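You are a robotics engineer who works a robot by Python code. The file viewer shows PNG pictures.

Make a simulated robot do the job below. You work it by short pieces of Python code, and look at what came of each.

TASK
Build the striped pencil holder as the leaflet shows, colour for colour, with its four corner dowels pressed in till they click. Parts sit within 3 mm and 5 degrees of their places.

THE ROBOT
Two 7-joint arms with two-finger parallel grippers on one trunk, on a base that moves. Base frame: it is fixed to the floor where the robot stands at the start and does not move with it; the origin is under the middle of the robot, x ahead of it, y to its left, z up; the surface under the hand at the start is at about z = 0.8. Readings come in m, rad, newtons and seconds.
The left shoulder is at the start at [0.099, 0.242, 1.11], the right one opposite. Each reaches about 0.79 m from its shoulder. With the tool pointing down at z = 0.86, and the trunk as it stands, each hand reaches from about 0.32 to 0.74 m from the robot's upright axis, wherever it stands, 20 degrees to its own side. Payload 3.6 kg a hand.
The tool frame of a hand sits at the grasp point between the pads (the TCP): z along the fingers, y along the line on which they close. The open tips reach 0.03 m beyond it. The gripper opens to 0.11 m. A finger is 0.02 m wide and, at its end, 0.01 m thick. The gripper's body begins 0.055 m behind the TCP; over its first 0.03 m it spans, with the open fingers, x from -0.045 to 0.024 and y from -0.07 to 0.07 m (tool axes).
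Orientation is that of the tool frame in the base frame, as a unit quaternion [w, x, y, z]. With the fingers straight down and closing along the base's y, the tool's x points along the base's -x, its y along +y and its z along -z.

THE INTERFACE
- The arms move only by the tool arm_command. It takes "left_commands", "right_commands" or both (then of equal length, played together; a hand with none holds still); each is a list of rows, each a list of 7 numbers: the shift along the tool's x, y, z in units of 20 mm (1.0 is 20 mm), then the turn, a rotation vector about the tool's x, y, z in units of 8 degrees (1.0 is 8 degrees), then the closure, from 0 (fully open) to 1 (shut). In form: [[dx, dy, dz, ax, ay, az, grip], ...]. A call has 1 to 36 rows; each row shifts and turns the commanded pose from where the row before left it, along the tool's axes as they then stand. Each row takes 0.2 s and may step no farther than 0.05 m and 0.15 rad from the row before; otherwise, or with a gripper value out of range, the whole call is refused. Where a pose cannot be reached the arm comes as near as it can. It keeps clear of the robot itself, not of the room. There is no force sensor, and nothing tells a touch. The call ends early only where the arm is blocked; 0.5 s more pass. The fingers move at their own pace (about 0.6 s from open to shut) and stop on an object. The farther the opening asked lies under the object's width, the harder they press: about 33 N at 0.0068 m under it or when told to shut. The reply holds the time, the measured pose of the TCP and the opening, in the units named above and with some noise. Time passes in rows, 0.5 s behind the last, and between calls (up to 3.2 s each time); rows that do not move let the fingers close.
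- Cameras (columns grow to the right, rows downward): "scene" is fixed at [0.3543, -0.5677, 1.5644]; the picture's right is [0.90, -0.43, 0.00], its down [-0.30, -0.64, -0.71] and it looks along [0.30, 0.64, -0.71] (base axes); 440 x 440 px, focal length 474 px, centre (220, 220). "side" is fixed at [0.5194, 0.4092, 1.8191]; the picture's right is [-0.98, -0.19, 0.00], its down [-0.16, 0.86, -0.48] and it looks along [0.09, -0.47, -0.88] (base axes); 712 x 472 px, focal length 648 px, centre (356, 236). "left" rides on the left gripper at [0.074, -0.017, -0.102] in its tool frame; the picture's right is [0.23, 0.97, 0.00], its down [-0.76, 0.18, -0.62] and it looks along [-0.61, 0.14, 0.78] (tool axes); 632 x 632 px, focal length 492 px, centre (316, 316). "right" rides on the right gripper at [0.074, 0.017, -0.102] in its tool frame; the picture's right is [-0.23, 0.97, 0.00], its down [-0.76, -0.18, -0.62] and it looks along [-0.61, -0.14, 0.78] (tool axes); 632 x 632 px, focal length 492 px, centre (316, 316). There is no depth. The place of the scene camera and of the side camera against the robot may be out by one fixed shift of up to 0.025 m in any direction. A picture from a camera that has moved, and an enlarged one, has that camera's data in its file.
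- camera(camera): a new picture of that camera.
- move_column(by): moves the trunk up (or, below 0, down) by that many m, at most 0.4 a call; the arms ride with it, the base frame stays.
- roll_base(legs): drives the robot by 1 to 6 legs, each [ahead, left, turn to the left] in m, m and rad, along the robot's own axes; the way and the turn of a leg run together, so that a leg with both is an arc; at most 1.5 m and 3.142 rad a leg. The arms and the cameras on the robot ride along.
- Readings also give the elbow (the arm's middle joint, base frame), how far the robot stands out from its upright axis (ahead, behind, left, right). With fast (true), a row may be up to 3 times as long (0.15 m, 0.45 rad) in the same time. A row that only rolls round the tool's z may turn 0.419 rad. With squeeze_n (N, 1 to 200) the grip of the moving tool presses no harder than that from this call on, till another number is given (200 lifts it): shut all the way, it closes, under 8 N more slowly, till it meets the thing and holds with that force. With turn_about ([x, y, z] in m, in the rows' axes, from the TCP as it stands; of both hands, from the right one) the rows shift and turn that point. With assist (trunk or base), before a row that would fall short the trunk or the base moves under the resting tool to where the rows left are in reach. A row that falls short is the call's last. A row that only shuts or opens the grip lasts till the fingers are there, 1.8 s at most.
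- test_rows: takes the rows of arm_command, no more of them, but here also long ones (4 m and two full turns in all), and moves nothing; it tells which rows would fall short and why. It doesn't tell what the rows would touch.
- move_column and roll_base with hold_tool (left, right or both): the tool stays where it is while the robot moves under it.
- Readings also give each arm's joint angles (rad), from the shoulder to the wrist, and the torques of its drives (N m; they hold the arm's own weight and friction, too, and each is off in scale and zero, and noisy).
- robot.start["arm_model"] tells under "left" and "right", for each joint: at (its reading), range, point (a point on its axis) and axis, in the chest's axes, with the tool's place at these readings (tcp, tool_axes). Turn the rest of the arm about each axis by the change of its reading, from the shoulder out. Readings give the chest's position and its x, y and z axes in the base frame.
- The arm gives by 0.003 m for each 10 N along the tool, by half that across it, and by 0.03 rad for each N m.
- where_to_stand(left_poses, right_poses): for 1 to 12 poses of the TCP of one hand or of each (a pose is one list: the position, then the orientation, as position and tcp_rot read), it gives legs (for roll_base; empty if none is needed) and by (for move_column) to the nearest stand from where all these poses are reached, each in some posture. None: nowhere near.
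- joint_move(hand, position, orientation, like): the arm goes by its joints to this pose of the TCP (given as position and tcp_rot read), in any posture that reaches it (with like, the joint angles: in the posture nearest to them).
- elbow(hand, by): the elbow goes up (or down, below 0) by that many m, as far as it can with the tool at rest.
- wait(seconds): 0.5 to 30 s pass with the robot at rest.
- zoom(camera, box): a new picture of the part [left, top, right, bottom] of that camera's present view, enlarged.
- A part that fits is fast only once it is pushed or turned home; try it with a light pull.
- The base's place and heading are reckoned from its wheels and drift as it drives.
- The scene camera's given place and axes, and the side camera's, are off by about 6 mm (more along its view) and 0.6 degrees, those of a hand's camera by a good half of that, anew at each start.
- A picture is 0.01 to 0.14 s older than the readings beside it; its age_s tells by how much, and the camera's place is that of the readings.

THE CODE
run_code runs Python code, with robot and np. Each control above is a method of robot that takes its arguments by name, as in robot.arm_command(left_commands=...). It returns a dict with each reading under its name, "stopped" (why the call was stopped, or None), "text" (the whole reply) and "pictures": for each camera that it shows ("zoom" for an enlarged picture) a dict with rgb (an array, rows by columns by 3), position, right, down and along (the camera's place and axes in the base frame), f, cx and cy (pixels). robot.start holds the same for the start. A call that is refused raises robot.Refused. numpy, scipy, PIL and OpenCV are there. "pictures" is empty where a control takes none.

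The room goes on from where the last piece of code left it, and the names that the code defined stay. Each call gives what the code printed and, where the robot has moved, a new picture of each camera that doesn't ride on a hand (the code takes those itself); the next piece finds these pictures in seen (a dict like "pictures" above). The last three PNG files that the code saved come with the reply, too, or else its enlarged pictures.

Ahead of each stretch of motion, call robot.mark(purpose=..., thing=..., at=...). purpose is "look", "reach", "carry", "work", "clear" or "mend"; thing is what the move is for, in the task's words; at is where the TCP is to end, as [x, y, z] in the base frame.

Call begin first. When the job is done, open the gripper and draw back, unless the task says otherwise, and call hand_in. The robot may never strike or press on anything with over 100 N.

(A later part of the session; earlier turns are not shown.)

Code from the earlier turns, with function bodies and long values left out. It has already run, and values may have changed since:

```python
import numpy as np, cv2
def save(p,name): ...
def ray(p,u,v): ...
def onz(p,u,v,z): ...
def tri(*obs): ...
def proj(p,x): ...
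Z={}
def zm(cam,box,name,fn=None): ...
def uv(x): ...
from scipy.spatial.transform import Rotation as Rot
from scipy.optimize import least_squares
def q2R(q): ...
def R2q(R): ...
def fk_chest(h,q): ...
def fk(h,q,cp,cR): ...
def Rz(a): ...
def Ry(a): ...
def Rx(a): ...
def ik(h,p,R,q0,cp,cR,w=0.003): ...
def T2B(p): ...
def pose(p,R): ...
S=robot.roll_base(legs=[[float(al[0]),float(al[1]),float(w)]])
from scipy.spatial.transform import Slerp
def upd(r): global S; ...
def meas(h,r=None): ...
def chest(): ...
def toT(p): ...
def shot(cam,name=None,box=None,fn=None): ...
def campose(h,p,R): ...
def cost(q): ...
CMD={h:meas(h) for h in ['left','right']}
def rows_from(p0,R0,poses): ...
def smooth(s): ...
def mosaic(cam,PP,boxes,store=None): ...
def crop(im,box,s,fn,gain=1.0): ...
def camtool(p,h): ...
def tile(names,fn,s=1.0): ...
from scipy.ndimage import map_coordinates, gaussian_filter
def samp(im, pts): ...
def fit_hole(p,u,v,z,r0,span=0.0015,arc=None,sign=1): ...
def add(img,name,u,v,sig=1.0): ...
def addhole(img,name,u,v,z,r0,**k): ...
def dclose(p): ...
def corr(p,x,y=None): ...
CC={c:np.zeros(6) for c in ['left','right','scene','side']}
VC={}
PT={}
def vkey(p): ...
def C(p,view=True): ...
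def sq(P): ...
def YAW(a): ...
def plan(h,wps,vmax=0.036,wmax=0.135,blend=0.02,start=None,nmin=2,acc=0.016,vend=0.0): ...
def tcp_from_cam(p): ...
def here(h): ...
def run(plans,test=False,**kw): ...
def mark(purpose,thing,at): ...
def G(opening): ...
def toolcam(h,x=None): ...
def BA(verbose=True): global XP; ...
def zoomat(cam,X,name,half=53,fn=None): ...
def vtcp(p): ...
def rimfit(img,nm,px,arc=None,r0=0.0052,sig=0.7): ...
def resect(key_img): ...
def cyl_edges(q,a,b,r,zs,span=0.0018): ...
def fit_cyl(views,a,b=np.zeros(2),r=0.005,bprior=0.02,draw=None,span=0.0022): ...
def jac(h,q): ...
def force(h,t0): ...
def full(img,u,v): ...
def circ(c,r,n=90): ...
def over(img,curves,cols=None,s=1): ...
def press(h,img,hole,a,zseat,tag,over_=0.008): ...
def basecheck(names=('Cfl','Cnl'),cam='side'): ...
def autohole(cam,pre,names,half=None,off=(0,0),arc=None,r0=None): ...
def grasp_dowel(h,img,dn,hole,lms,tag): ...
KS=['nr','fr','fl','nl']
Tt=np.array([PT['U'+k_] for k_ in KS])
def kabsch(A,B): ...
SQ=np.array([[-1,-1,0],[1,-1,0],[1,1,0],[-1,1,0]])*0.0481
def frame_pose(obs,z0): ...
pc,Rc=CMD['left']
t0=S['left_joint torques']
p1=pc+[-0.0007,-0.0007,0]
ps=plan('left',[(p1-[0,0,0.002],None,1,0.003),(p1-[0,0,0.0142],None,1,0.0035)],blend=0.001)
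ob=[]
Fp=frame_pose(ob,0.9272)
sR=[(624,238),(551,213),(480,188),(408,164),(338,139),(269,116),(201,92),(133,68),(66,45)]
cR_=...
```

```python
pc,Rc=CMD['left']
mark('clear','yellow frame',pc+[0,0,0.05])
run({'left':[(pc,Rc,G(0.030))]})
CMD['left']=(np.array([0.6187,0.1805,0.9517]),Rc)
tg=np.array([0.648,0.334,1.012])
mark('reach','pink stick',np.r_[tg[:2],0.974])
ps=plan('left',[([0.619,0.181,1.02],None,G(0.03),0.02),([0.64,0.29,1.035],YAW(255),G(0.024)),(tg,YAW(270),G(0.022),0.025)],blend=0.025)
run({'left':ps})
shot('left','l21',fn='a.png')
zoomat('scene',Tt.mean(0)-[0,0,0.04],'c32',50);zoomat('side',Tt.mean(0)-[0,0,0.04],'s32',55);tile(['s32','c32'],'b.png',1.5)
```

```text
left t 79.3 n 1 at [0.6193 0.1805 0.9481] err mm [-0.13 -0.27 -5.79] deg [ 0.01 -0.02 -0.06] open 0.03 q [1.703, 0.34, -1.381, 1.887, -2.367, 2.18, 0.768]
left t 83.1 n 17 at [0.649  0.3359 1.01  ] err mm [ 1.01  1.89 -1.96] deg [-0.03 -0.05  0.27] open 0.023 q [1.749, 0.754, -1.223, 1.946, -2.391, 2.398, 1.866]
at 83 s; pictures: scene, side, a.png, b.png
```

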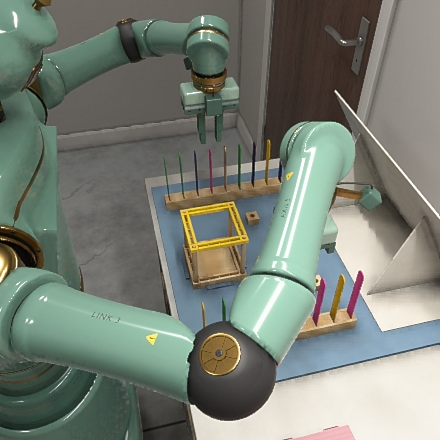

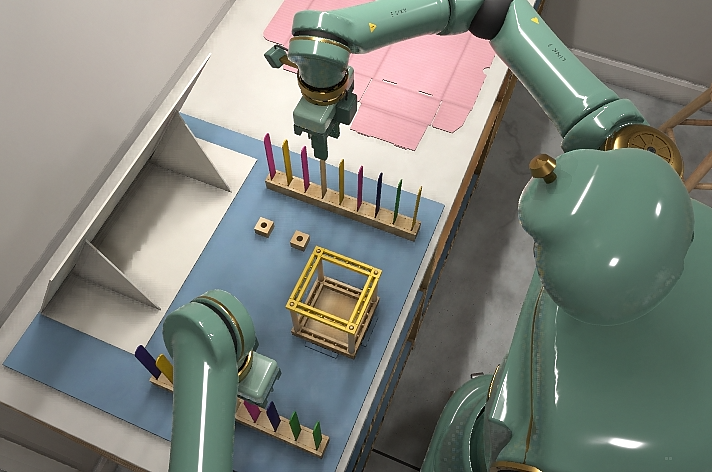

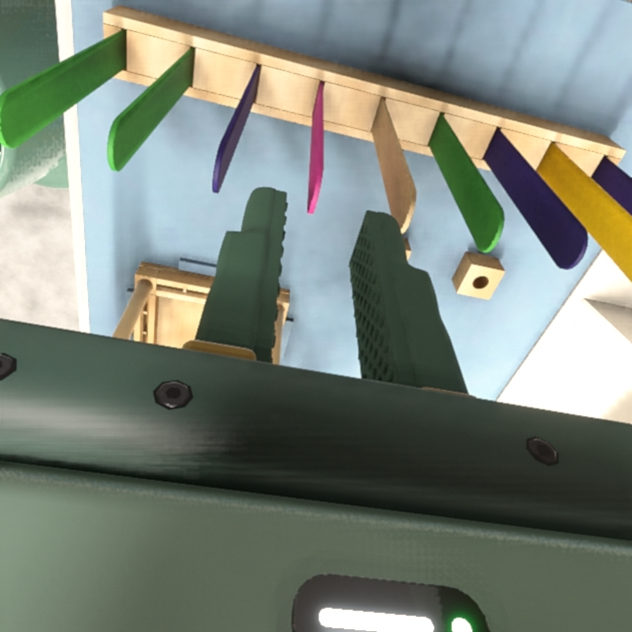

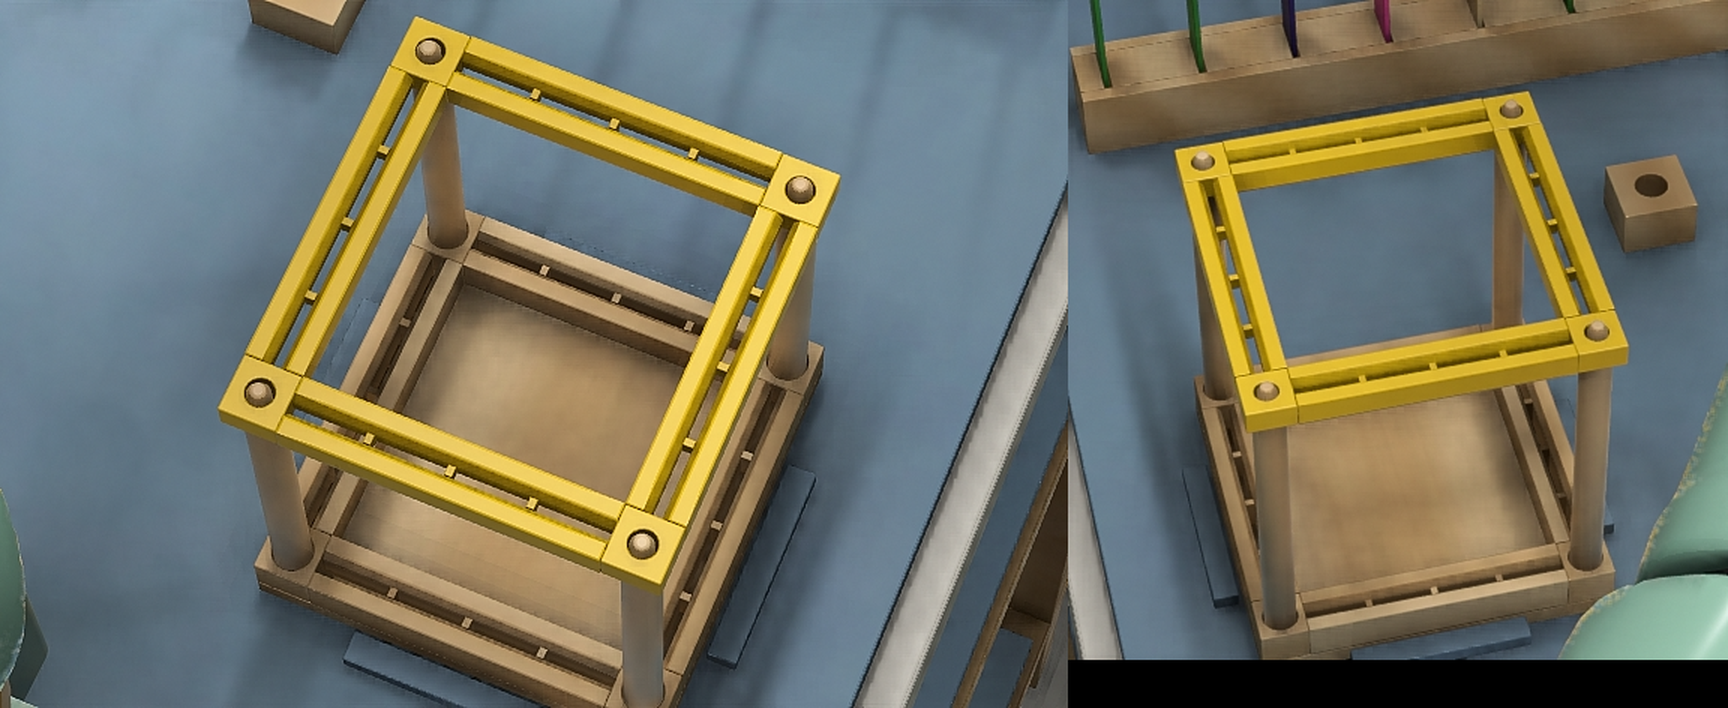

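```python
from scipy.spatial import ConvexHull
def lab(p):
    if '_lab' not in p:
        im=cv2.cvtColor(np.ascontiguousarray(p['rgb']).astype(np.uint8),cv2.COLOR_RGB2LAB).astype(float)*[0.6,1,1]
        p['_lab']=gaussian_filter(im,(0.7,0.7,0))
    return p['_lab']
def hullmask(mask,px,pad=0):
    hp=cv2.convexHull(np.round(np.clip(px,-3000,3000)).astype(np.int32));cv2.fillConvexPoly(mask,hp,1)
    if pad: cv2.polylines(mask,[hp],True,1,int(2*pad+1))
def handmask(name):
    p=Z[name];h=p['cam'];m=np.zeros(p['rgb'].shape[:2],np.uint8)
    if h not in('left','right'): return m
    tc=toolcam(h,CC[h]);tc.update(f=p['f'],cx=p['cx'],cy=p['cy']);o=p.get('opn',S[h+'_opening'])/2;k=p['f']/492.3
    for sg in(1,-1):
        for (z0,z1,th,wx) in[(0.012,0.0305,0.0105,0.0102),(-0.045,0.016,0.016,0.0115)]:
            hullmask(m,proj(tc,np.array([[sx*wx,sg*(o+t),z] for sx in(1,-1) for t in(-0.0005,th) for z in(z0,z1)])),2*k)
    a_,b_=((0,318),(632,420)) if h=='left' else ((0,483),(632,392))
    pl=np.array([a_,b_,(632,632),(0,632)],float)-[0,4];hullmask(m,(pl-316)*k+[p['cx'],p['cy']])
    return m
def seg(a,b,step=0.003,trim=0.001):
    a,b=np.array(a,float),np.array(b,float);L=np.linalg.norm(b-a);t=(b-a)/L
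    s=np.linspace(trim,L-trim,max(2,int(L/step)));return a+s[:,None]*t,np.tile(t,(len(s),1))
def ring(c,r,n=20):
    a=np.linspace(0,2*np.pi,n,endpoint=False);D=np.stack([np.cos(a),np.sin(a),0*a],1);return np.array(c)+r*D,np.stack([-D[:,1],D[:,0],0*a],1)
def cat(L): return np.concatenate([x[0] for x in L]),np.concatenate([x[1] for x in L])
def find_edges(name,q,P,T,span,mask=None,gmin=1.5):
    im=lab(Z[name]);H_,W_=im.shape[:2]
    px=proj(q,P);t=proj(q,P+T*1e-4)-px;t/=np.linalg.norm(t,axis=1)[:,None]+1e-12;nn=np.stack([-t[:,1],t[:,0]],1)
    ok=(px[:,0]>span+1)&(px[:,0]<W_-span-1)&(px[:,1]>span+1)&(px[:,1]<H_-span-1)&((P-q['position'])@q['along']>0.02)
    if mask is not None:
        ii=np.clip(px.astype(int),0,[W_-1,H_-1]);ok&=mask[ii[:,1],ii[:,0]]==0
    ts=np.linspace(-span,span,int(8*span)//2*2+1 if span<6 else 49);dt=ts[1]-ts[0]
    I=samp(im,px[:,None,:]+nn[:,None,:]*ts[None,:,None]);g=np.linalg.norm(np.gradient(gaussian_filter(I,(0,max(0.5/dt,0.5),0)),axis=1),axis=2)/dt
    k=(g*(1-0.3*(ts/span)**2)).argmax(1);ar=np.arange(len(k));ok&=(k>0)&(k<len(ts)-1)&(g[ar,k]>gmin);kk=np.clip(k,1,len(ts)-2)
    den=g[ar,kk-1]-2*g[ar,kk]+g[ar,kk+1];d=np.clip(np.where(den<-1e-9,0.5*(g[ar,kk-1]-g[ar,kk+1])/np.minimum(den,-1e-9),0),-1,1)
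    return ok,px+nn*(ts[kk]+d*dt)[:,None],nn
def edgefit(model,x0,sig,views,spans=(2.5,1.5,0.8),camfun=None,masks=None,draw=None,xprior=None,quiet=False):
    """model(x,q)->(P,T) ; spans in mm"""
    x=np.array(x0,float);xp=x.copy() if xprior is None else xprior;camfun=camfun or (lambda nm,x:C(nm))
    for sp in spans:
        M=[]
        for nm in views:
            q=camfun(nm,x);P,T,sel=model(x,q,None);ppm=q['f']/np.median((P-q['position'])@q['along'])*1e-3
            ok,e,nn=find_edges(nm,q,P,T,max(1.5,sp*ppm),None if masks is None else masks.get(nm))
            M.append((nm,sel,ok,e[ok],nn[ok],max(0.25,0.08*ppm),ppm))
        def f(x,parts=False):
            R=[]
            for nm,sel,ok,e,nn,s_,ppm in M:
                q=camfun(nm,x);R.append(((proj(q,model(x,q,sel)[0][ok])-e)*nn).sum(1)/s_)
            if parts: return R
            r=np.concatenate(R);r=np.sign(r)*np.sqrt(np.log1p(r**2))*0.6
            return np.r_[r,(x-xp)/sig]
        x=least_squares(f,x,x_scale=1e-3,max_nfev=25).x
    R=f(x,True)
    if not quiet: print('  fit',{m[0]:(int((np.abs(r)<2).sum()),len(r)) for m,r in zip(M,R)})
    if draw:
        ims=[]
        for m,r in zip(M,R):
            im=np.array(Z[m[0]]['rgb']).copy()
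            for e,rr in zip(m[3],r): cv2.circle(im,(int(e[0]),int(e[1])),1,(0,255,255) if abs(rr)<2 else (255,0,0),-1)
            ims.append(im)
        tile(ims,draw)
    return x
def box_sil(c,R,hx,hy,h,cam,inner=False,step=0.003,sel=None):
    """top outline of a box, taking the lower edge where the side face is visible"""
    L=[];s2=[]
    for i,(n_,d,hn,hd) in enumerate([(R[:,0],R[:,1],hx,hy),(-R[:,0],R[:,1],hx,hy),(R[:,1],R[:,0],hy,hx),(-R[:,1],R[:,0],hy,hx)]):
        m=c+n_*hn;vis=(((cam-m)@n_>0)!=inner) if sel is None else sel[i];s2.append(vis)
        m=m-R[:,2]*h*vis;s=np.linspace(-0.94,0.94,step if isinstance(step,int) else 30)
        L.append((m+s[:,None]*d*hd,np.tile(d,(len(s),1))))
    return L,s2
def frame_model(x,q,sel):
    c=x[:3];R=Rot.from_rotvec(x[3:6]).as_matrix()
    A,s1=box_sil(c,R,0.0561,0.0561,0.008,q['position'],False,36,None if sel is None else sel[0])
    B,s2=box_sil(c,R,0.0401,0.0401,0.008,q['position'],True,26,None if sel is None else sel[1])
    return (*cat(A+B+[ring(c+R@s,0.00355,12) for s in SQ]),(s1,s2))
zoomat('scene',Tt.mean(0),'c33',42);zoomat('side',Tt.mean(0),'s33',48)
FX=edgefit(frame_model,np.r_[0.607,0.133,0.9268,0,0,-0.004],np.r_[[0.003]*3,[0.02]*3],['s33','c33'],draw='a.png');print(FX,np.degrees(FX[3:]))
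def rack_model(x,q,sel):
    c=x[:3];R=Rz(np.degrees(x[3]));hx,hy=x[4:6];L=[]
    for n_,d,hn,hd,N in[(R[:,0],R[:,1],hx,hy,12),(-R[:,0],R[:,1],hx,hy,12),(R[:,1],R[:,0],hy,hx,70),(-R[:,1],R[:,0],hy,hx,70)]:
        s=np.linspace(-1+0.002/hd,1-0.002/hd,N);L.append((c+n_*hn+s[:,None]*d*hd,np.tile(d,(N,1))))
    return (*cat(L),0)
RX={}
RX['right']=edgefit(rack_model,[0.6815,-0.0655,0.834,-0.004,0.146,0.0135],np.r_[[0.003]*3,0.02,0.003,0.002],['rackR0','sc_rackR1','sc_rackR2','sd_rackR1','sd_rackR2'],draw='b.png');print(RX['right'])
RX['left']=edgefit(rack_model,[0.683,0.334,RX['right'][2],-0.004,*RX['right'][4:]],np.r_[0.003,0.003,0.0003,0.02,0.0003,0.0003],['rackL0','c16_rackL1','c16_rackL2'],draw='c.png');print(RX['left'])
```

```text
fit {'s33': (122, 292), 'c33': (124, 293)}
[ 0.6064  0.1331  0.9269  0.0001 -0.0007 -0.0038] [ 0.0042 -0.0378 -0.2158]
  fit {'rackR0': (139, 147), 'sc_rackR1': (82, 85), 'sc_rackR2': (73, 77), 'sd_rackR1': (95, 101), 'sd_rackR2': (94, 103)}
[ 0.6817 -0.0665  0.8324 -0.0046  0.1463  0.0148]
  fit {'rackL0': (97, 115), 'c16_rackL1': (87, 88), 'c16_rackL2': (70, 76)}
[ 0.6838  0.3343  0.8323 -0.0051  0.1463  0.0149]
at 83 s; pictures: a.png, c.png
```

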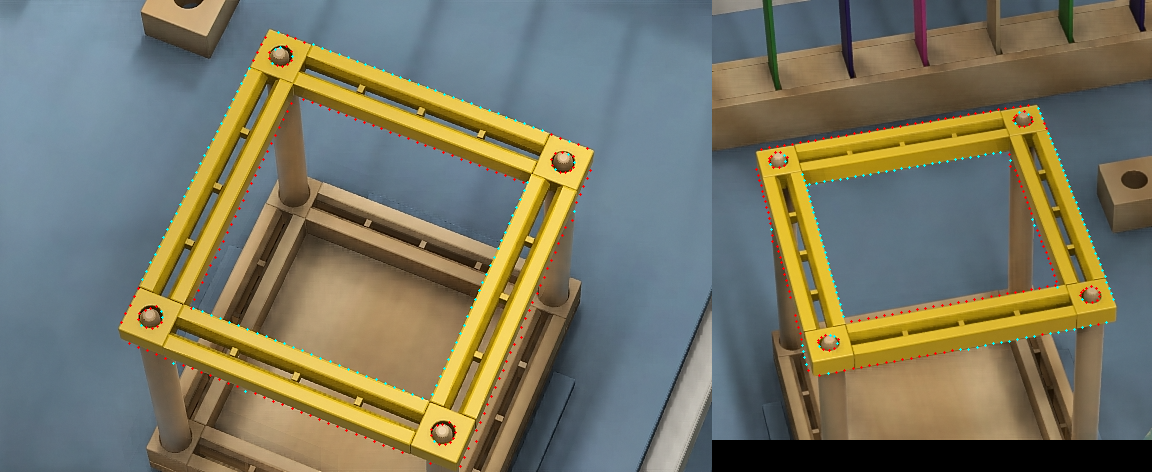

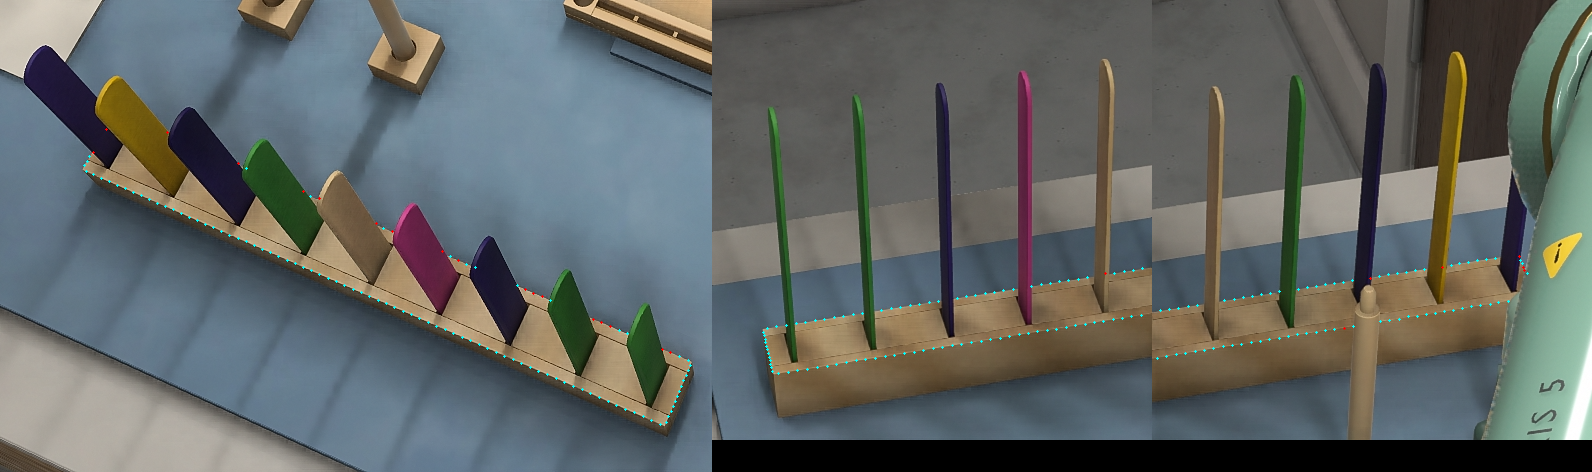

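```python
FD=[0.0556,0.0406,0.008]
def frame_model(x,q,sel):
    c=x[:3];R=Rot.from_rotvec(x[3:6]).as_matrix();ho,hi,hh=x[6:9] if len(x)>6 else FD
    A,s1=box_sil(c,R,ho,ho,hh,q['position'],False,36,None if sel is None else sel[0])
    B,s2=box_sil(c,R,hi,hi,hh,q['position'],True,26,None if sel is None else sel[1])
    return (*cat(A+B),(s1,s2))
x=edgefit(frame_model,np.r_[0.607,0.133,0.9268,0,0,-0.004,FD],np.r_[[0.003]*3,[0.02]*3,[0.001]*3],['s33','c33'],spans=(1.2,0.8,0.6),draw='a.png');print(x,np.degrees(x[3:6]))
FX=x[:6].copy();FD=list(x[6:])
PITCH=0.0338
def slot_c(h,i):
    x=RX[h];return x[:3]+Rz(np.degrees(x[3]))@[(i-4)*PITCH,0,0]
SD=dict(w=0.018,t=0.002,L=0.152)
def stick_verts(top,R,w=None,t=None,L=None):
    """R columns: thickness axis, width axis, up"""
    w=w or SD['w'];t=t or SD['t'];L=L or SD['L'];a=np.linspace(0,np.pi,13)
    o=np.r_[np.stack([w/2*np.cos(a),-w/2+w/2*np.sin(a)],1),np.stack([-w/2*np.cos(a),-L+w/2-w/2*np.sin(a)],1)]
    Vv=np.r_[np.c_[np.full(26,t/2),o],np.c_[np.full(26,-t/2),o]]
    return top+Vv@R.T
def hull_pts(Vv,q,sel,zr=None,step=0.003):
    if sel is None:
        idx=ConvexHull(proj(q,Vv)).vertices;sel=[]
        for i,j in zip(idx,np.roll(idx,-1)):
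            n_=max(1,int(np.linalg.norm(Vv[i]-Vv[j])/step))
            for s in (np.arange(n_)+.5)/n_:
                z=(Vv[i]*(1-s)+Vv[j]*s)[2]
                if zr is None or zr[0]<z<zr[1]: sel.append((i,j,s))
        sel=np.array(sel)
    i,j,s=sel[:,0].astype(int),sel[:,1].astype(int),sel[:,2:3];T=Vv[j]-Vv[i]
    return Vv[i]*(1-s)+Vv[j]*s,T/np.linalg.norm(T,axis=1)[:,None],sel
def rstick(x,h):
    """x: top u,v,z ; u,v at the rack's top ; twist"""
    top=x[:3];up=top-np.r_[x[3:5],RX[h][2]];up/=np.linalg.norm(up);n_=Rz(np.degrees(x[5]))[:,0];n_=n_-up*(n_@up);n_/=np.linalg.norm(n_)
    return top,np.stack([n_,np.cross(up,n_),up],1)
ST={h:{i:np.r_[slot_c(h,i)[:2]+[-0.0042,0],0.9638,slot_c(h,i)[:2]+[-0.0004,0],RX[h][3]] for i in range(9)} for h in RX}
def stickmask(name,skip=None,pad=2):
    m=handmask(name);q=C(name)
    for h in ST:
        for i,x in ST[h].items():
            Vv=stick_verts(*rstick(x,h))
            if (h,i)!=skip and ((Vv-q['position'])@q['along']).min()>0.02: hullmask(m,proj(q,Vv[Vv[:,2]>0.83].tolist()+list(Vv[Vv[:,2]<=0.83]*[1,1,0]+[0,0,0.8324])),pad*q['f']/492.3)
    return m
def locate(name,model,mask,draw=None,spans=(4,2,1)):
    p=Z[name];k=vkey(p);h=p['cam'];sig=np.r_[[0.0013]*3,[0.001]*3]
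    x=edgefit(model,VC.get(k,np.zeros(6)),sig,[name],spans,camfun=lambda nm,x:corr(Z[nm],CC[h],x),masks={name:mask},draw=draw,xprior=np.zeros(6))
    VC[k]=x;pv,Rv=vtcp(name);print('  loc',(x[:3]*1e3).round(2),np.degrees(x[3:]).round(2),'tcp',pv);return pv,Rv
def rackland(h):
    P,T,_=rack_model(RX[h],None,None);P,T=cat([(P,T)]+[ring(PT['S'+k_],0.00575,16) for k_ in KS])
    return lambda x,q,sel:(P,T,0)
pv,Rv=locate('l21',rackland('left'),stickmask('l21'),draw='b.png')
tile([over('l21',[stick_verts(*rstick(x,'left'))[:26] for x in ST['left'].values()],s=2)[:700]],'c.png')
```

```text
fit {'s33': (230, 248), 'c33': (210, 247)}
[ 0.6069  0.1326  0.9268  0.0002 -0.0002 -0.0036  0.0556  0.0406  0.0078] [ 0.0129 -0.0112 -0.2057]
  fit {'l21': (113, 120)}
  loc [ 0.22 -0.66 -0.71] [-0.02 -0.14  0.25] tcp [0.6487 0.3368 1.0102]
at 83 s; pictures: a.png, b.png, c.png
```

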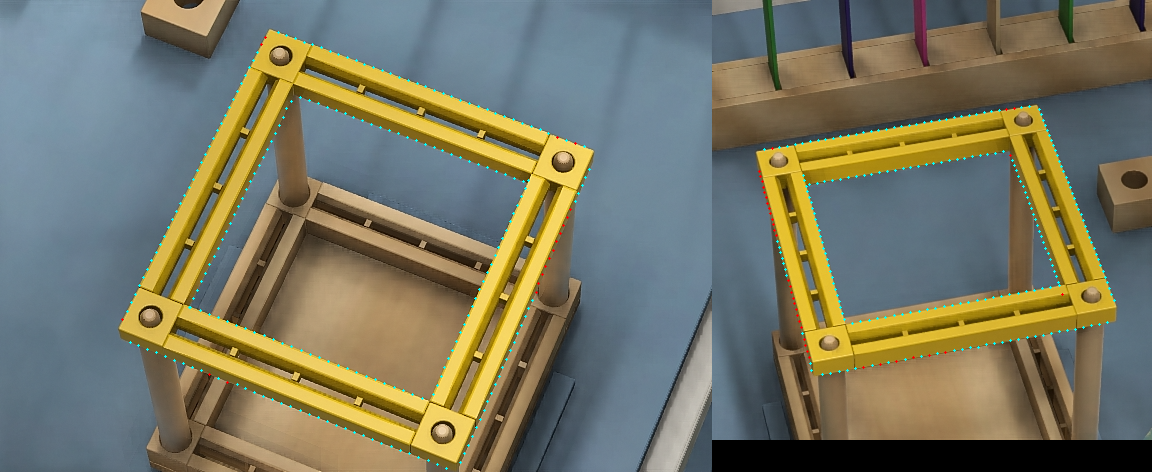

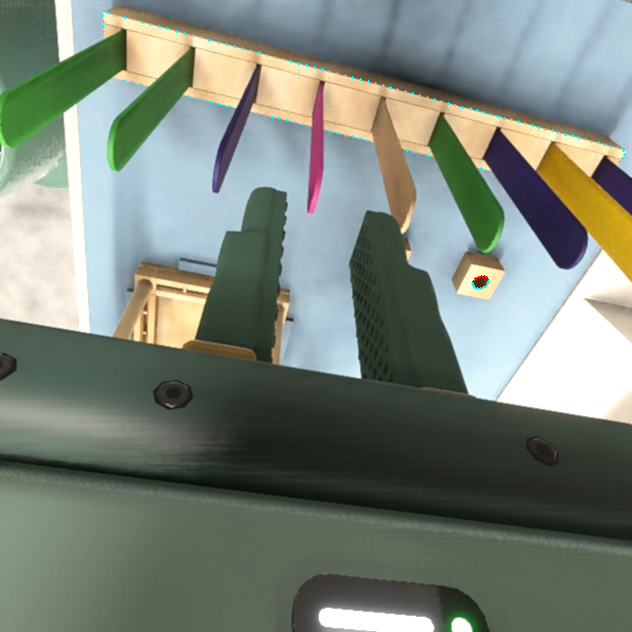

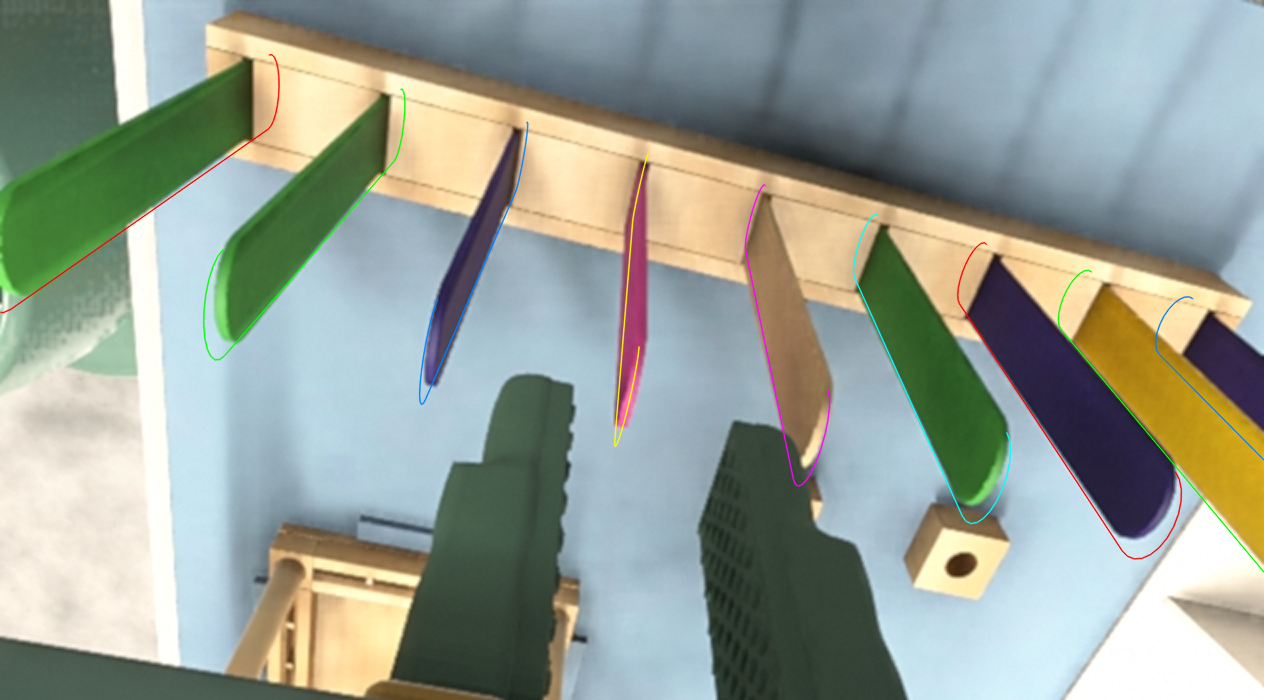

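```python
shot('scene','cL1',[152,135,232,215]);shot('scene','cL2',[205,128,285,208]);shot('side','sL1',[235,385,353,463])
def fit_stick(h,i,views,free=False,spans=(3,1.5,0.8),draw=None,sig=None,quiet=True):
    def model(x,q,sel):
        top,R=rstick(x,h);return hull_pts(stick_verts(top,R,*(x[6:8] if free else())),q,sel,zr=(0.838,2),step=0.002)
    masks={}
    for v in views:
        m=handmask(v);q=C(v);d0=np.linalg.norm((ST[h][i][:3]-q['position'])[:2])
        for j,x in ST[h].items():
            if j!=i and np.linalg.norm((x[:3]-q['position'])[:2])<d0 and abs(j-i)<3: hullmask(m,proj(q,stick_verts(*rstick(x,h))),1)
        masks[v]=m
    x0=np.r_[ST[h][i],SD['w'],SD['t']] if free else ST[h][i]
    sg=np.r_[0.004,0.004,0.004 if free else 0.0003,0.0007,0.0007,0.02,0.001,0.0005][:len(x0)]
    x=edgefit(model,x0,sg,views,spans,masks=masks,draw=draw,quiet=quiet);return x
for i in range(9): ST['left'][i][2]=0.961
for i,vs in[(0,['l21','cL1','sL1']),(1,['l21','cL1','sL1']),(2,['l21','cL1','sL1']),(5,['l21','cL2']),(6,['l21','cL2'])]:
    x=fit_stick('left',i,vs,free=True,draw='a.png' if i==1 else None,quiet=False);print(i,x,((x[:2]-slot_c('left',i)[:2])*1e3).round(1),((x[3:5]-slot_c('left',i)[:2])*1e3).round(1))
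```

```text
fit {'l21': (92, 113), 'cL1': (107, 123), 'sL1': (121, 123)}
0 [ 0.5452  0.3353  0.957   0.5472  0.3351 -0.0113  0.0174  0.002 ] [-3.3  0.3] [-1.3  0.1]
  fit {'l21': (122, 123), 'cL1': (69, 123), 'sL1': (119, 123)}
1 [ 0.5794  0.335   0.9567  0.5813  0.335  -0.0159  0.0175  0.0019] [-3.   0.2] [-1.1  0.1]
  fit {'l21': (121, 123), 'cL1': (101, 123), 'sL1': (122, 123)}
2 [ 0.6135  0.3349  0.9569  0.6153  0.3349 -0.0159  0.0175  0.0019] [-2.7  0.2] [-0.9  0.3]
  fit {'l21': (121, 123), 'cL2': (123, 123)}
5 [0.7156 0.3343 0.9569 0.7174 0.3343 0.0093 0.0176 0.0016] [-1.9  0.2] [-0.1  0.1]
  fit {'l21': (123, 123), 'cL2': (123, 123)}
6 [0.7499 0.3342 0.9566 0.7515 0.334  0.0023 0.0173 0.0017] [-1.5  0.2] [0.1 0.1]
at 83 s; pictures: a.png
```

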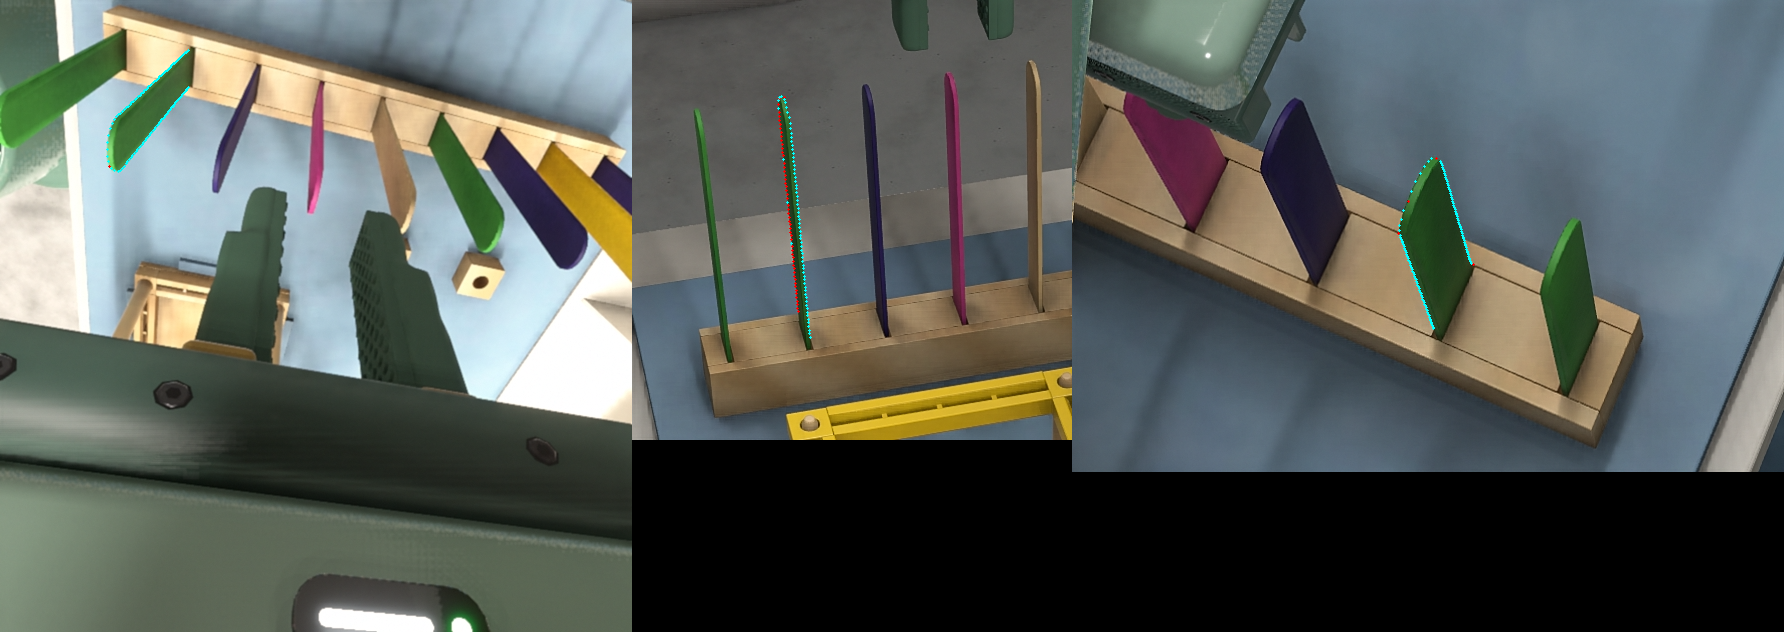

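```python
PITCH=0.03405;SD=dict(w=0.0176,t=0.0019,L=0.1503)
ST={h:{i:np.r_[slot_c(h,i)[:2]+[-0.0023,0.0002],0.9568,slot_c(h,i)[:2]+[-0.0004,0.0001],RX[h][3]] for i in range(9)} for h in RX}
YR={'left':270,'right':90}
def hslot(wall,k_):
    """centre of a slot in the frame's top; k_=0..3 rises with v (back, front) or with u (left, right)"""
    R=Rot.from_rotvec([0,0,FX[5]]).as_matrix();s=(k_-1.5)*0.0202
    return FX[:3]+R@np.array(dict(back=[0.0481,s,0],front=[-0.0481,s,0],left=[s,0.0481,0],right=[s,-0.0481,0])[wall])
ZG=0.965
def pick(h,i,img,xoff,tag):
    ST[h][i]=fit_stick(h,i,[img],spans=(2.5,1.2,0.8));x=ST[h][i];sc_=slot_c(h,i)
    print('stick',((x[:2]-sc_[:2])*1e3).round(1),((x[3:5]-sc_[:2])*1e3).round(1),round(x[2],4))
    R=YAW(YR[h]+np.degrees(RX[h][3]));pg=np.array([sc_[0]-0.0003,x[1],ZG])-R[:,0]*xoff
    pv,Rv=vtcp(img);CMD[h]=(pv,Rv)
    run({h:plan(h,[(np.r_[pg[:2],0.992],R,G(0.02),0.02),(pg,None,G(0.018),0.016)],blend=0.005)})
    shot(h,tag+'g');pv,Rv=locate(tag+'g',rackland(h),stickmask(tag+'g'))
    e=Rv.T@(pv-pg);print('grasp err tool mm',(e*1e3).round(1),np.degrees(Rot.from_matrix(Rv@R.T).as_rotvec()).round(2))
    assert np.abs(e).max()<0.0045
    CMD[h]=(pv,Rv);p1=np.array([pg[0]*0.7+pv[0]*0.3,pv[1],pv[2]])
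    run({h:[(p1,Rv,1.0)]})
    shot(h,tag+'c');pv,Rv=locate(tag+'c',rackland(h),stickmask(tag+'c'))
    top,Rs=rstick(x,h);top=Rv.T@(top-pv);up=Rv.T@Rs[:,2]
    inh=np.array([top[0],0,top[2],np.arctan2(-up[0],-up[2]),0,0]);print('in hand',inh)
    del ST[h][i];return inh
def hstick(inh,p,R):
    """inh: top in the tool frame; tilt of the foot toward +x, toward +y; twist"""
    dn=np.array([np.tan(inh[3]),np.tan(inh[4]),1]);dn/=np.linalg.norm(dn);n_=np.array([np.sin(inh[5]),np.cos(inh[5]),0]);n_-=dn*(n_@dn);n_/=np.linalg.norm(n_)
    return p+R@inh[:3],R@np.stack([n_,np.cross(-dn,n_),-dn],1)
def goal(inh,wall,k_,h,zfoot):
    yaw=(YR[h] if wall in('back','front') else 180)+np.degrees(FX[5]);R=YAW(yaw)@Ry(-np.degrees(inh[3]))@Rx(np.degrees(inh[4]))
    top,Rs=hstick(inh,np.zeros(3),R);foot=top-Rs[:,2]*SD['L']
    return np.r_[hslot(wall,k_)[:2],zfoot]-foot,R
def carry(h,inh,wall,k_,name,zclear=0.977):
    ph,R=goal(inh,wall,k_,h,0.9268+0.009);p0,R0=CMD[h];zc=ph[2]-0.9358+zclear;sg=1 if h=='right' else -1
    mark('carry',name,ph-[0,0,0.1235])
    via=np.array([p0[0]+0.1*(ph[0]-p0[0]),p0[1]+sg*0.035,p0[2]+0.115])
    dv=abs(ph[1]-p0[1]);vedge=FX[1]-sg*0.08
    via2=np.array([p0[0]+0.65*(ph[0]-p0[0]),vedge,zc])
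    sl=Slerp([0,1],Rot.from_matrix(np.array([R0,R])))
    ps=plan(h,[(p0+[0,0,0.045],None,1,0.02),(via,None,1),(via2,sl(0.6).as_matrix(),1),(np.r_[ph[:2],zc],R,1),(ph,None,1,0.018)],blend=0.015)
    run({h:ps})
inh=pick('left',3,'l21',0.0,'k1')
carry('left',inh,'back',3,'pink stick',zclear=0.955)
shot('left','k1h',fn='a.png')
zoomat('scene',hslot('back',3)+[0,0,0.04],'k1c',42);zoomat('side',hslot('back',3)+[0,0,0.04],'k1s',48);tile(['k1s','k1c'],'b.png',1.5)
```

```text
stick [-2.2  0.4] [-0.3 -0.1] 0.9568
left t 84.5 n 4 at [0.6465 0.3341 0.9655] err mm [-2.89 -0.85  0.48] deg [0.   0.06 0.04] open 0.0189 q [1.635, 0.764, -1.23, 1.981, -2.429, 2.311, 1.913]
  fit {'k1g': (104, 112)}
  loc [ 1.47 -0.63 -1.17] [ 0.01 -0.08  0.16] tcp [0.6475 0.3356 0.966 ]
grasp err tool mm [ 0.6 -1.9 -1. ] [ 0.02  0.03 -0.13]
left t 84.9 n 1 at [0.6475 0.3343 0.9655] err mm [-1.36 -1.32 -0.48] deg [ 0.14 -0.03  0.06] open 0.0008 q [1.635, 0.763, -1.23, 1.977, -2.431, 2.311, 1.911]
  fit {'k1c': (104, 112)}
  loc [ 0.52 -0.3  -1.18] [ 0.01 -0.04  0.04] tcp [0.6477 0.3353 0.9662]
in hand [-0.0004  0.      0.0094 -0.0066  0.      0.    ]
left t 87.6 n 12 at [0.6558 0.159  1.0939] err mm [ 0.72 -4.05 -1.63] deg [-0.18 -0.03 -0.12] open 0.0007 q [2.011, 0.199, -1.295, 1.518, -2.302, 2.44, 2.009]
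at 88 s; pictures: scene, side, a.png, b.png
```

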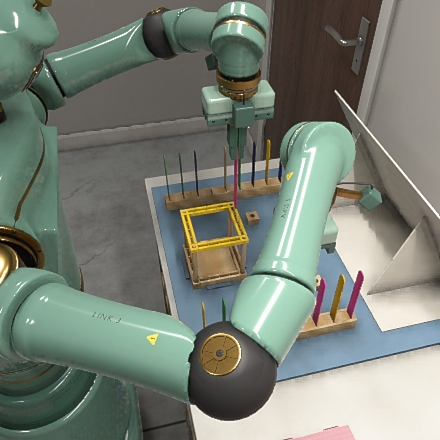

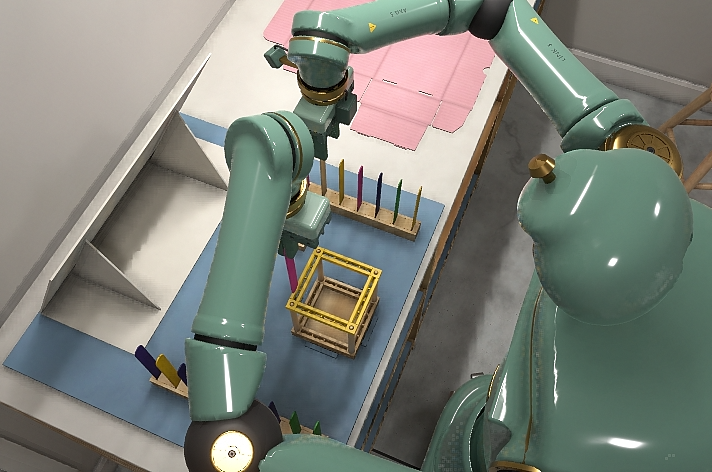

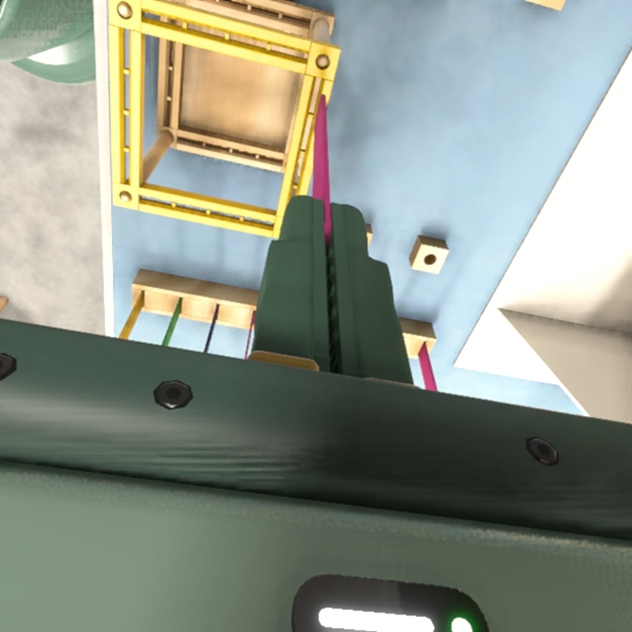

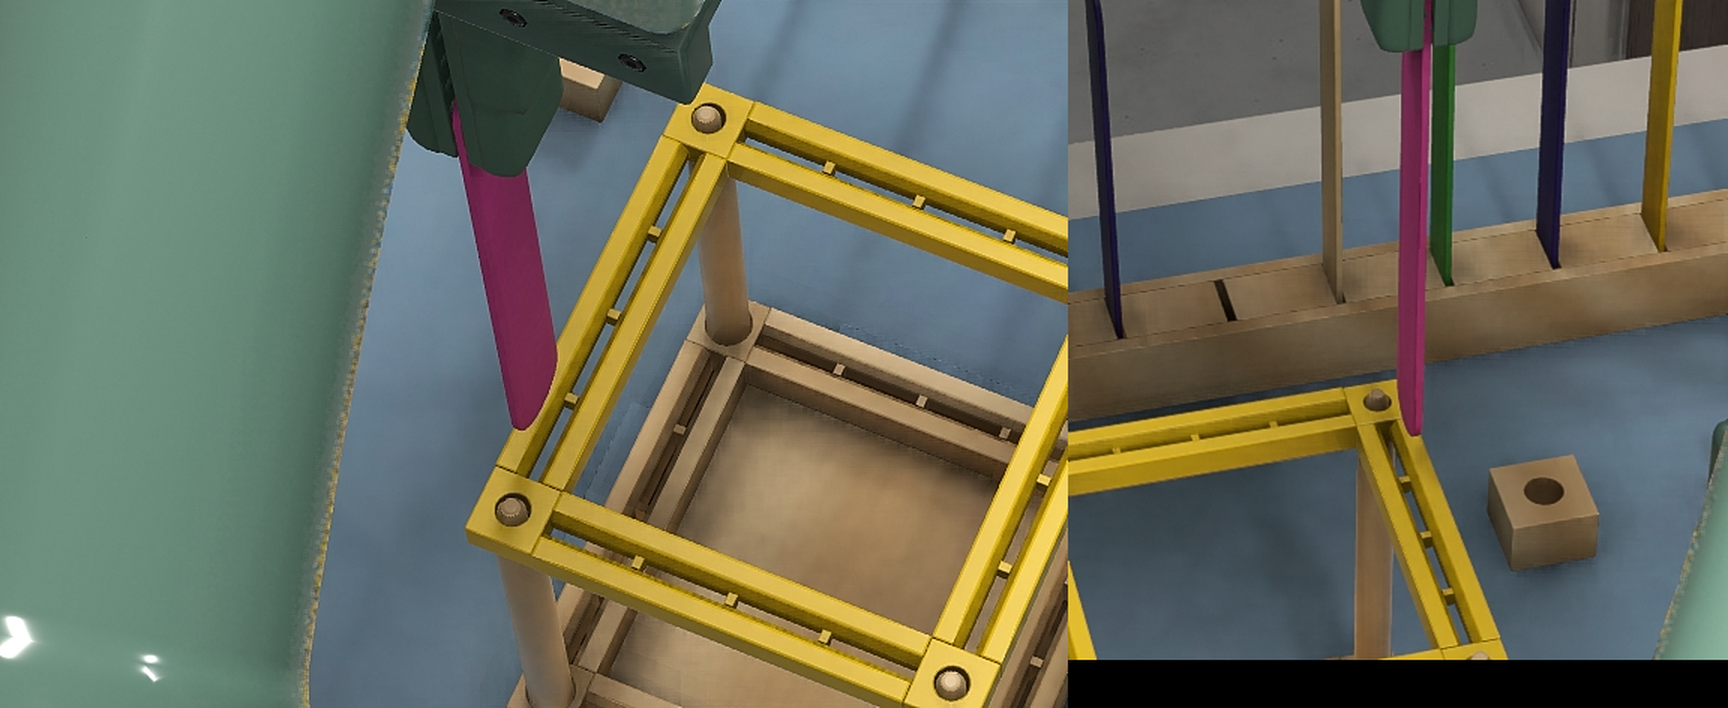

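```python
PLACED=[]
def placed_verts():
    out=[]
    for wall,k_ in PLACED:
        R=Rz(np.degrees(FX[5])+(0 if wall in('back','front') else 90));out.append(stick_verts(np.r_[hslot(wall,k_)[:2],0.9627],R,w=0.019,t=0.004))
    return out
def holdermask(name,extra=()):
    m=handmask(name);q=C(name);k=q['f']/492.3
    for Vv in list(placed_verts())+list(extra):
        Vv=Vv.copy();Vv[:,2]=np.maximum(Vv[:,2],0.919);hullmask(m,proj(q,Vv),2*k)
    return m
def hover_meas(h,inh,tag,views=('c','s'),wall=None,k_=None,zmin=0.0):
    nm=tag+'h';p0,R0=vtcp(nm);Vv=stick_verts(*hstick(inh,p0,R0),w=0.024,t=0.012)
    pv,Rv=locate(nm,lambda x,q,sel:frame_model(FX,q,sel),holdermask(nm,[Vv]),draw='loc.png',spans=(4,2,1.2))
    top,Rs=hstick(inh,pv,Rv);zoomat(h,top-Rs[:,2]*0.105,tag+'z',75)
    def model(x,q,sel): return hull_pts(stick_verts(*hstick(x,pv,Rv)),q,sel,zr=(zmin,pv[2]-0.034),step=0.002)
    sig=np.r_[0.0008,0.0003,0.0008,0.015,0.03,0.01];masks={tag+'z':handmask(tag+'z')}
    # coarse search of the sideways tilt in the hand picture
    best=None;im=lab(Z[tag+'z']);q=C(tag+'z')
    for ty in np.radians(np.arange(-3,3.01,0.125)):
        x=inh.copy();x[4]=ty;P,T,_=model(x,q,None);px=proj(q,P);t=proj(q,P+T*1e-4)-px;t/=np.linalg.norm(t,axis=1)[:,None];nn=np.stack([-t[:,1],t[:,0]],1)
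        sc_=np.minimum(np.linalg.norm(samp(im,px+3*nn)-samp(im,px-3*nn),axis=1),30).mean()
        if best is None or sc_>best[0]: best=(sc_,x)
    x=edgefit(model,best[1],sig,[tag+'z'],(0.8,0.5),masks=masks,xprior=inh,quiet=True)
    x=edgefit(model,x,sig,[tag+'z']+[tag+v for v in views],(1.5,0.9,0.5),masks=masks,draw='a.png',xprior=inh)
    top,Rs=hstick(x,pv,Rv);foot=top-Rs[:,2]*SD['L']
    print('  inh mm',(x[:3]*1e3).round(1),'deg',np.degrees(x[3:]).round(2),'foot-slot mm',((foot-hslot(wall,k_))*1e3).round(1),'lean deg',np.degrees(Rs[:2,2]).round(2))
    return x,pv,Rv
inh2,pv,Rv=hover_meas('left',inh,'k1',wall='back',k_=3)
cur=[]
for w_ in['back','front','left','right']:
    for k_ in range(4):
        c=hslot(w_,k_);d_=np.array([0,0.009,0]) if w_ in('back','front') else np.array([0.009,0,0]);cur.append([c-d_,c+d_])
tile([over('s33',cur,s=2)],'b.png')
```

```text
fit {'k1h': (126, 165)}
  loc [0.68 1.79 1.16] [-0.03  0.01  0.01] tcp [0.657  0.1571 1.0942]
  fit {'k1z': (90, 103), 'k1c': (115, 122), 'k1s': (4, 20)}
  inh mm [ 0.9 -0.7  6.6] deg [-0.01  0.39  0.53] foot-slot mm [ 2.3 -4.3 10.5] lean deg [-0.43 -0.16]
at 88 s; pictures: loc.png, a.png, b.png
```

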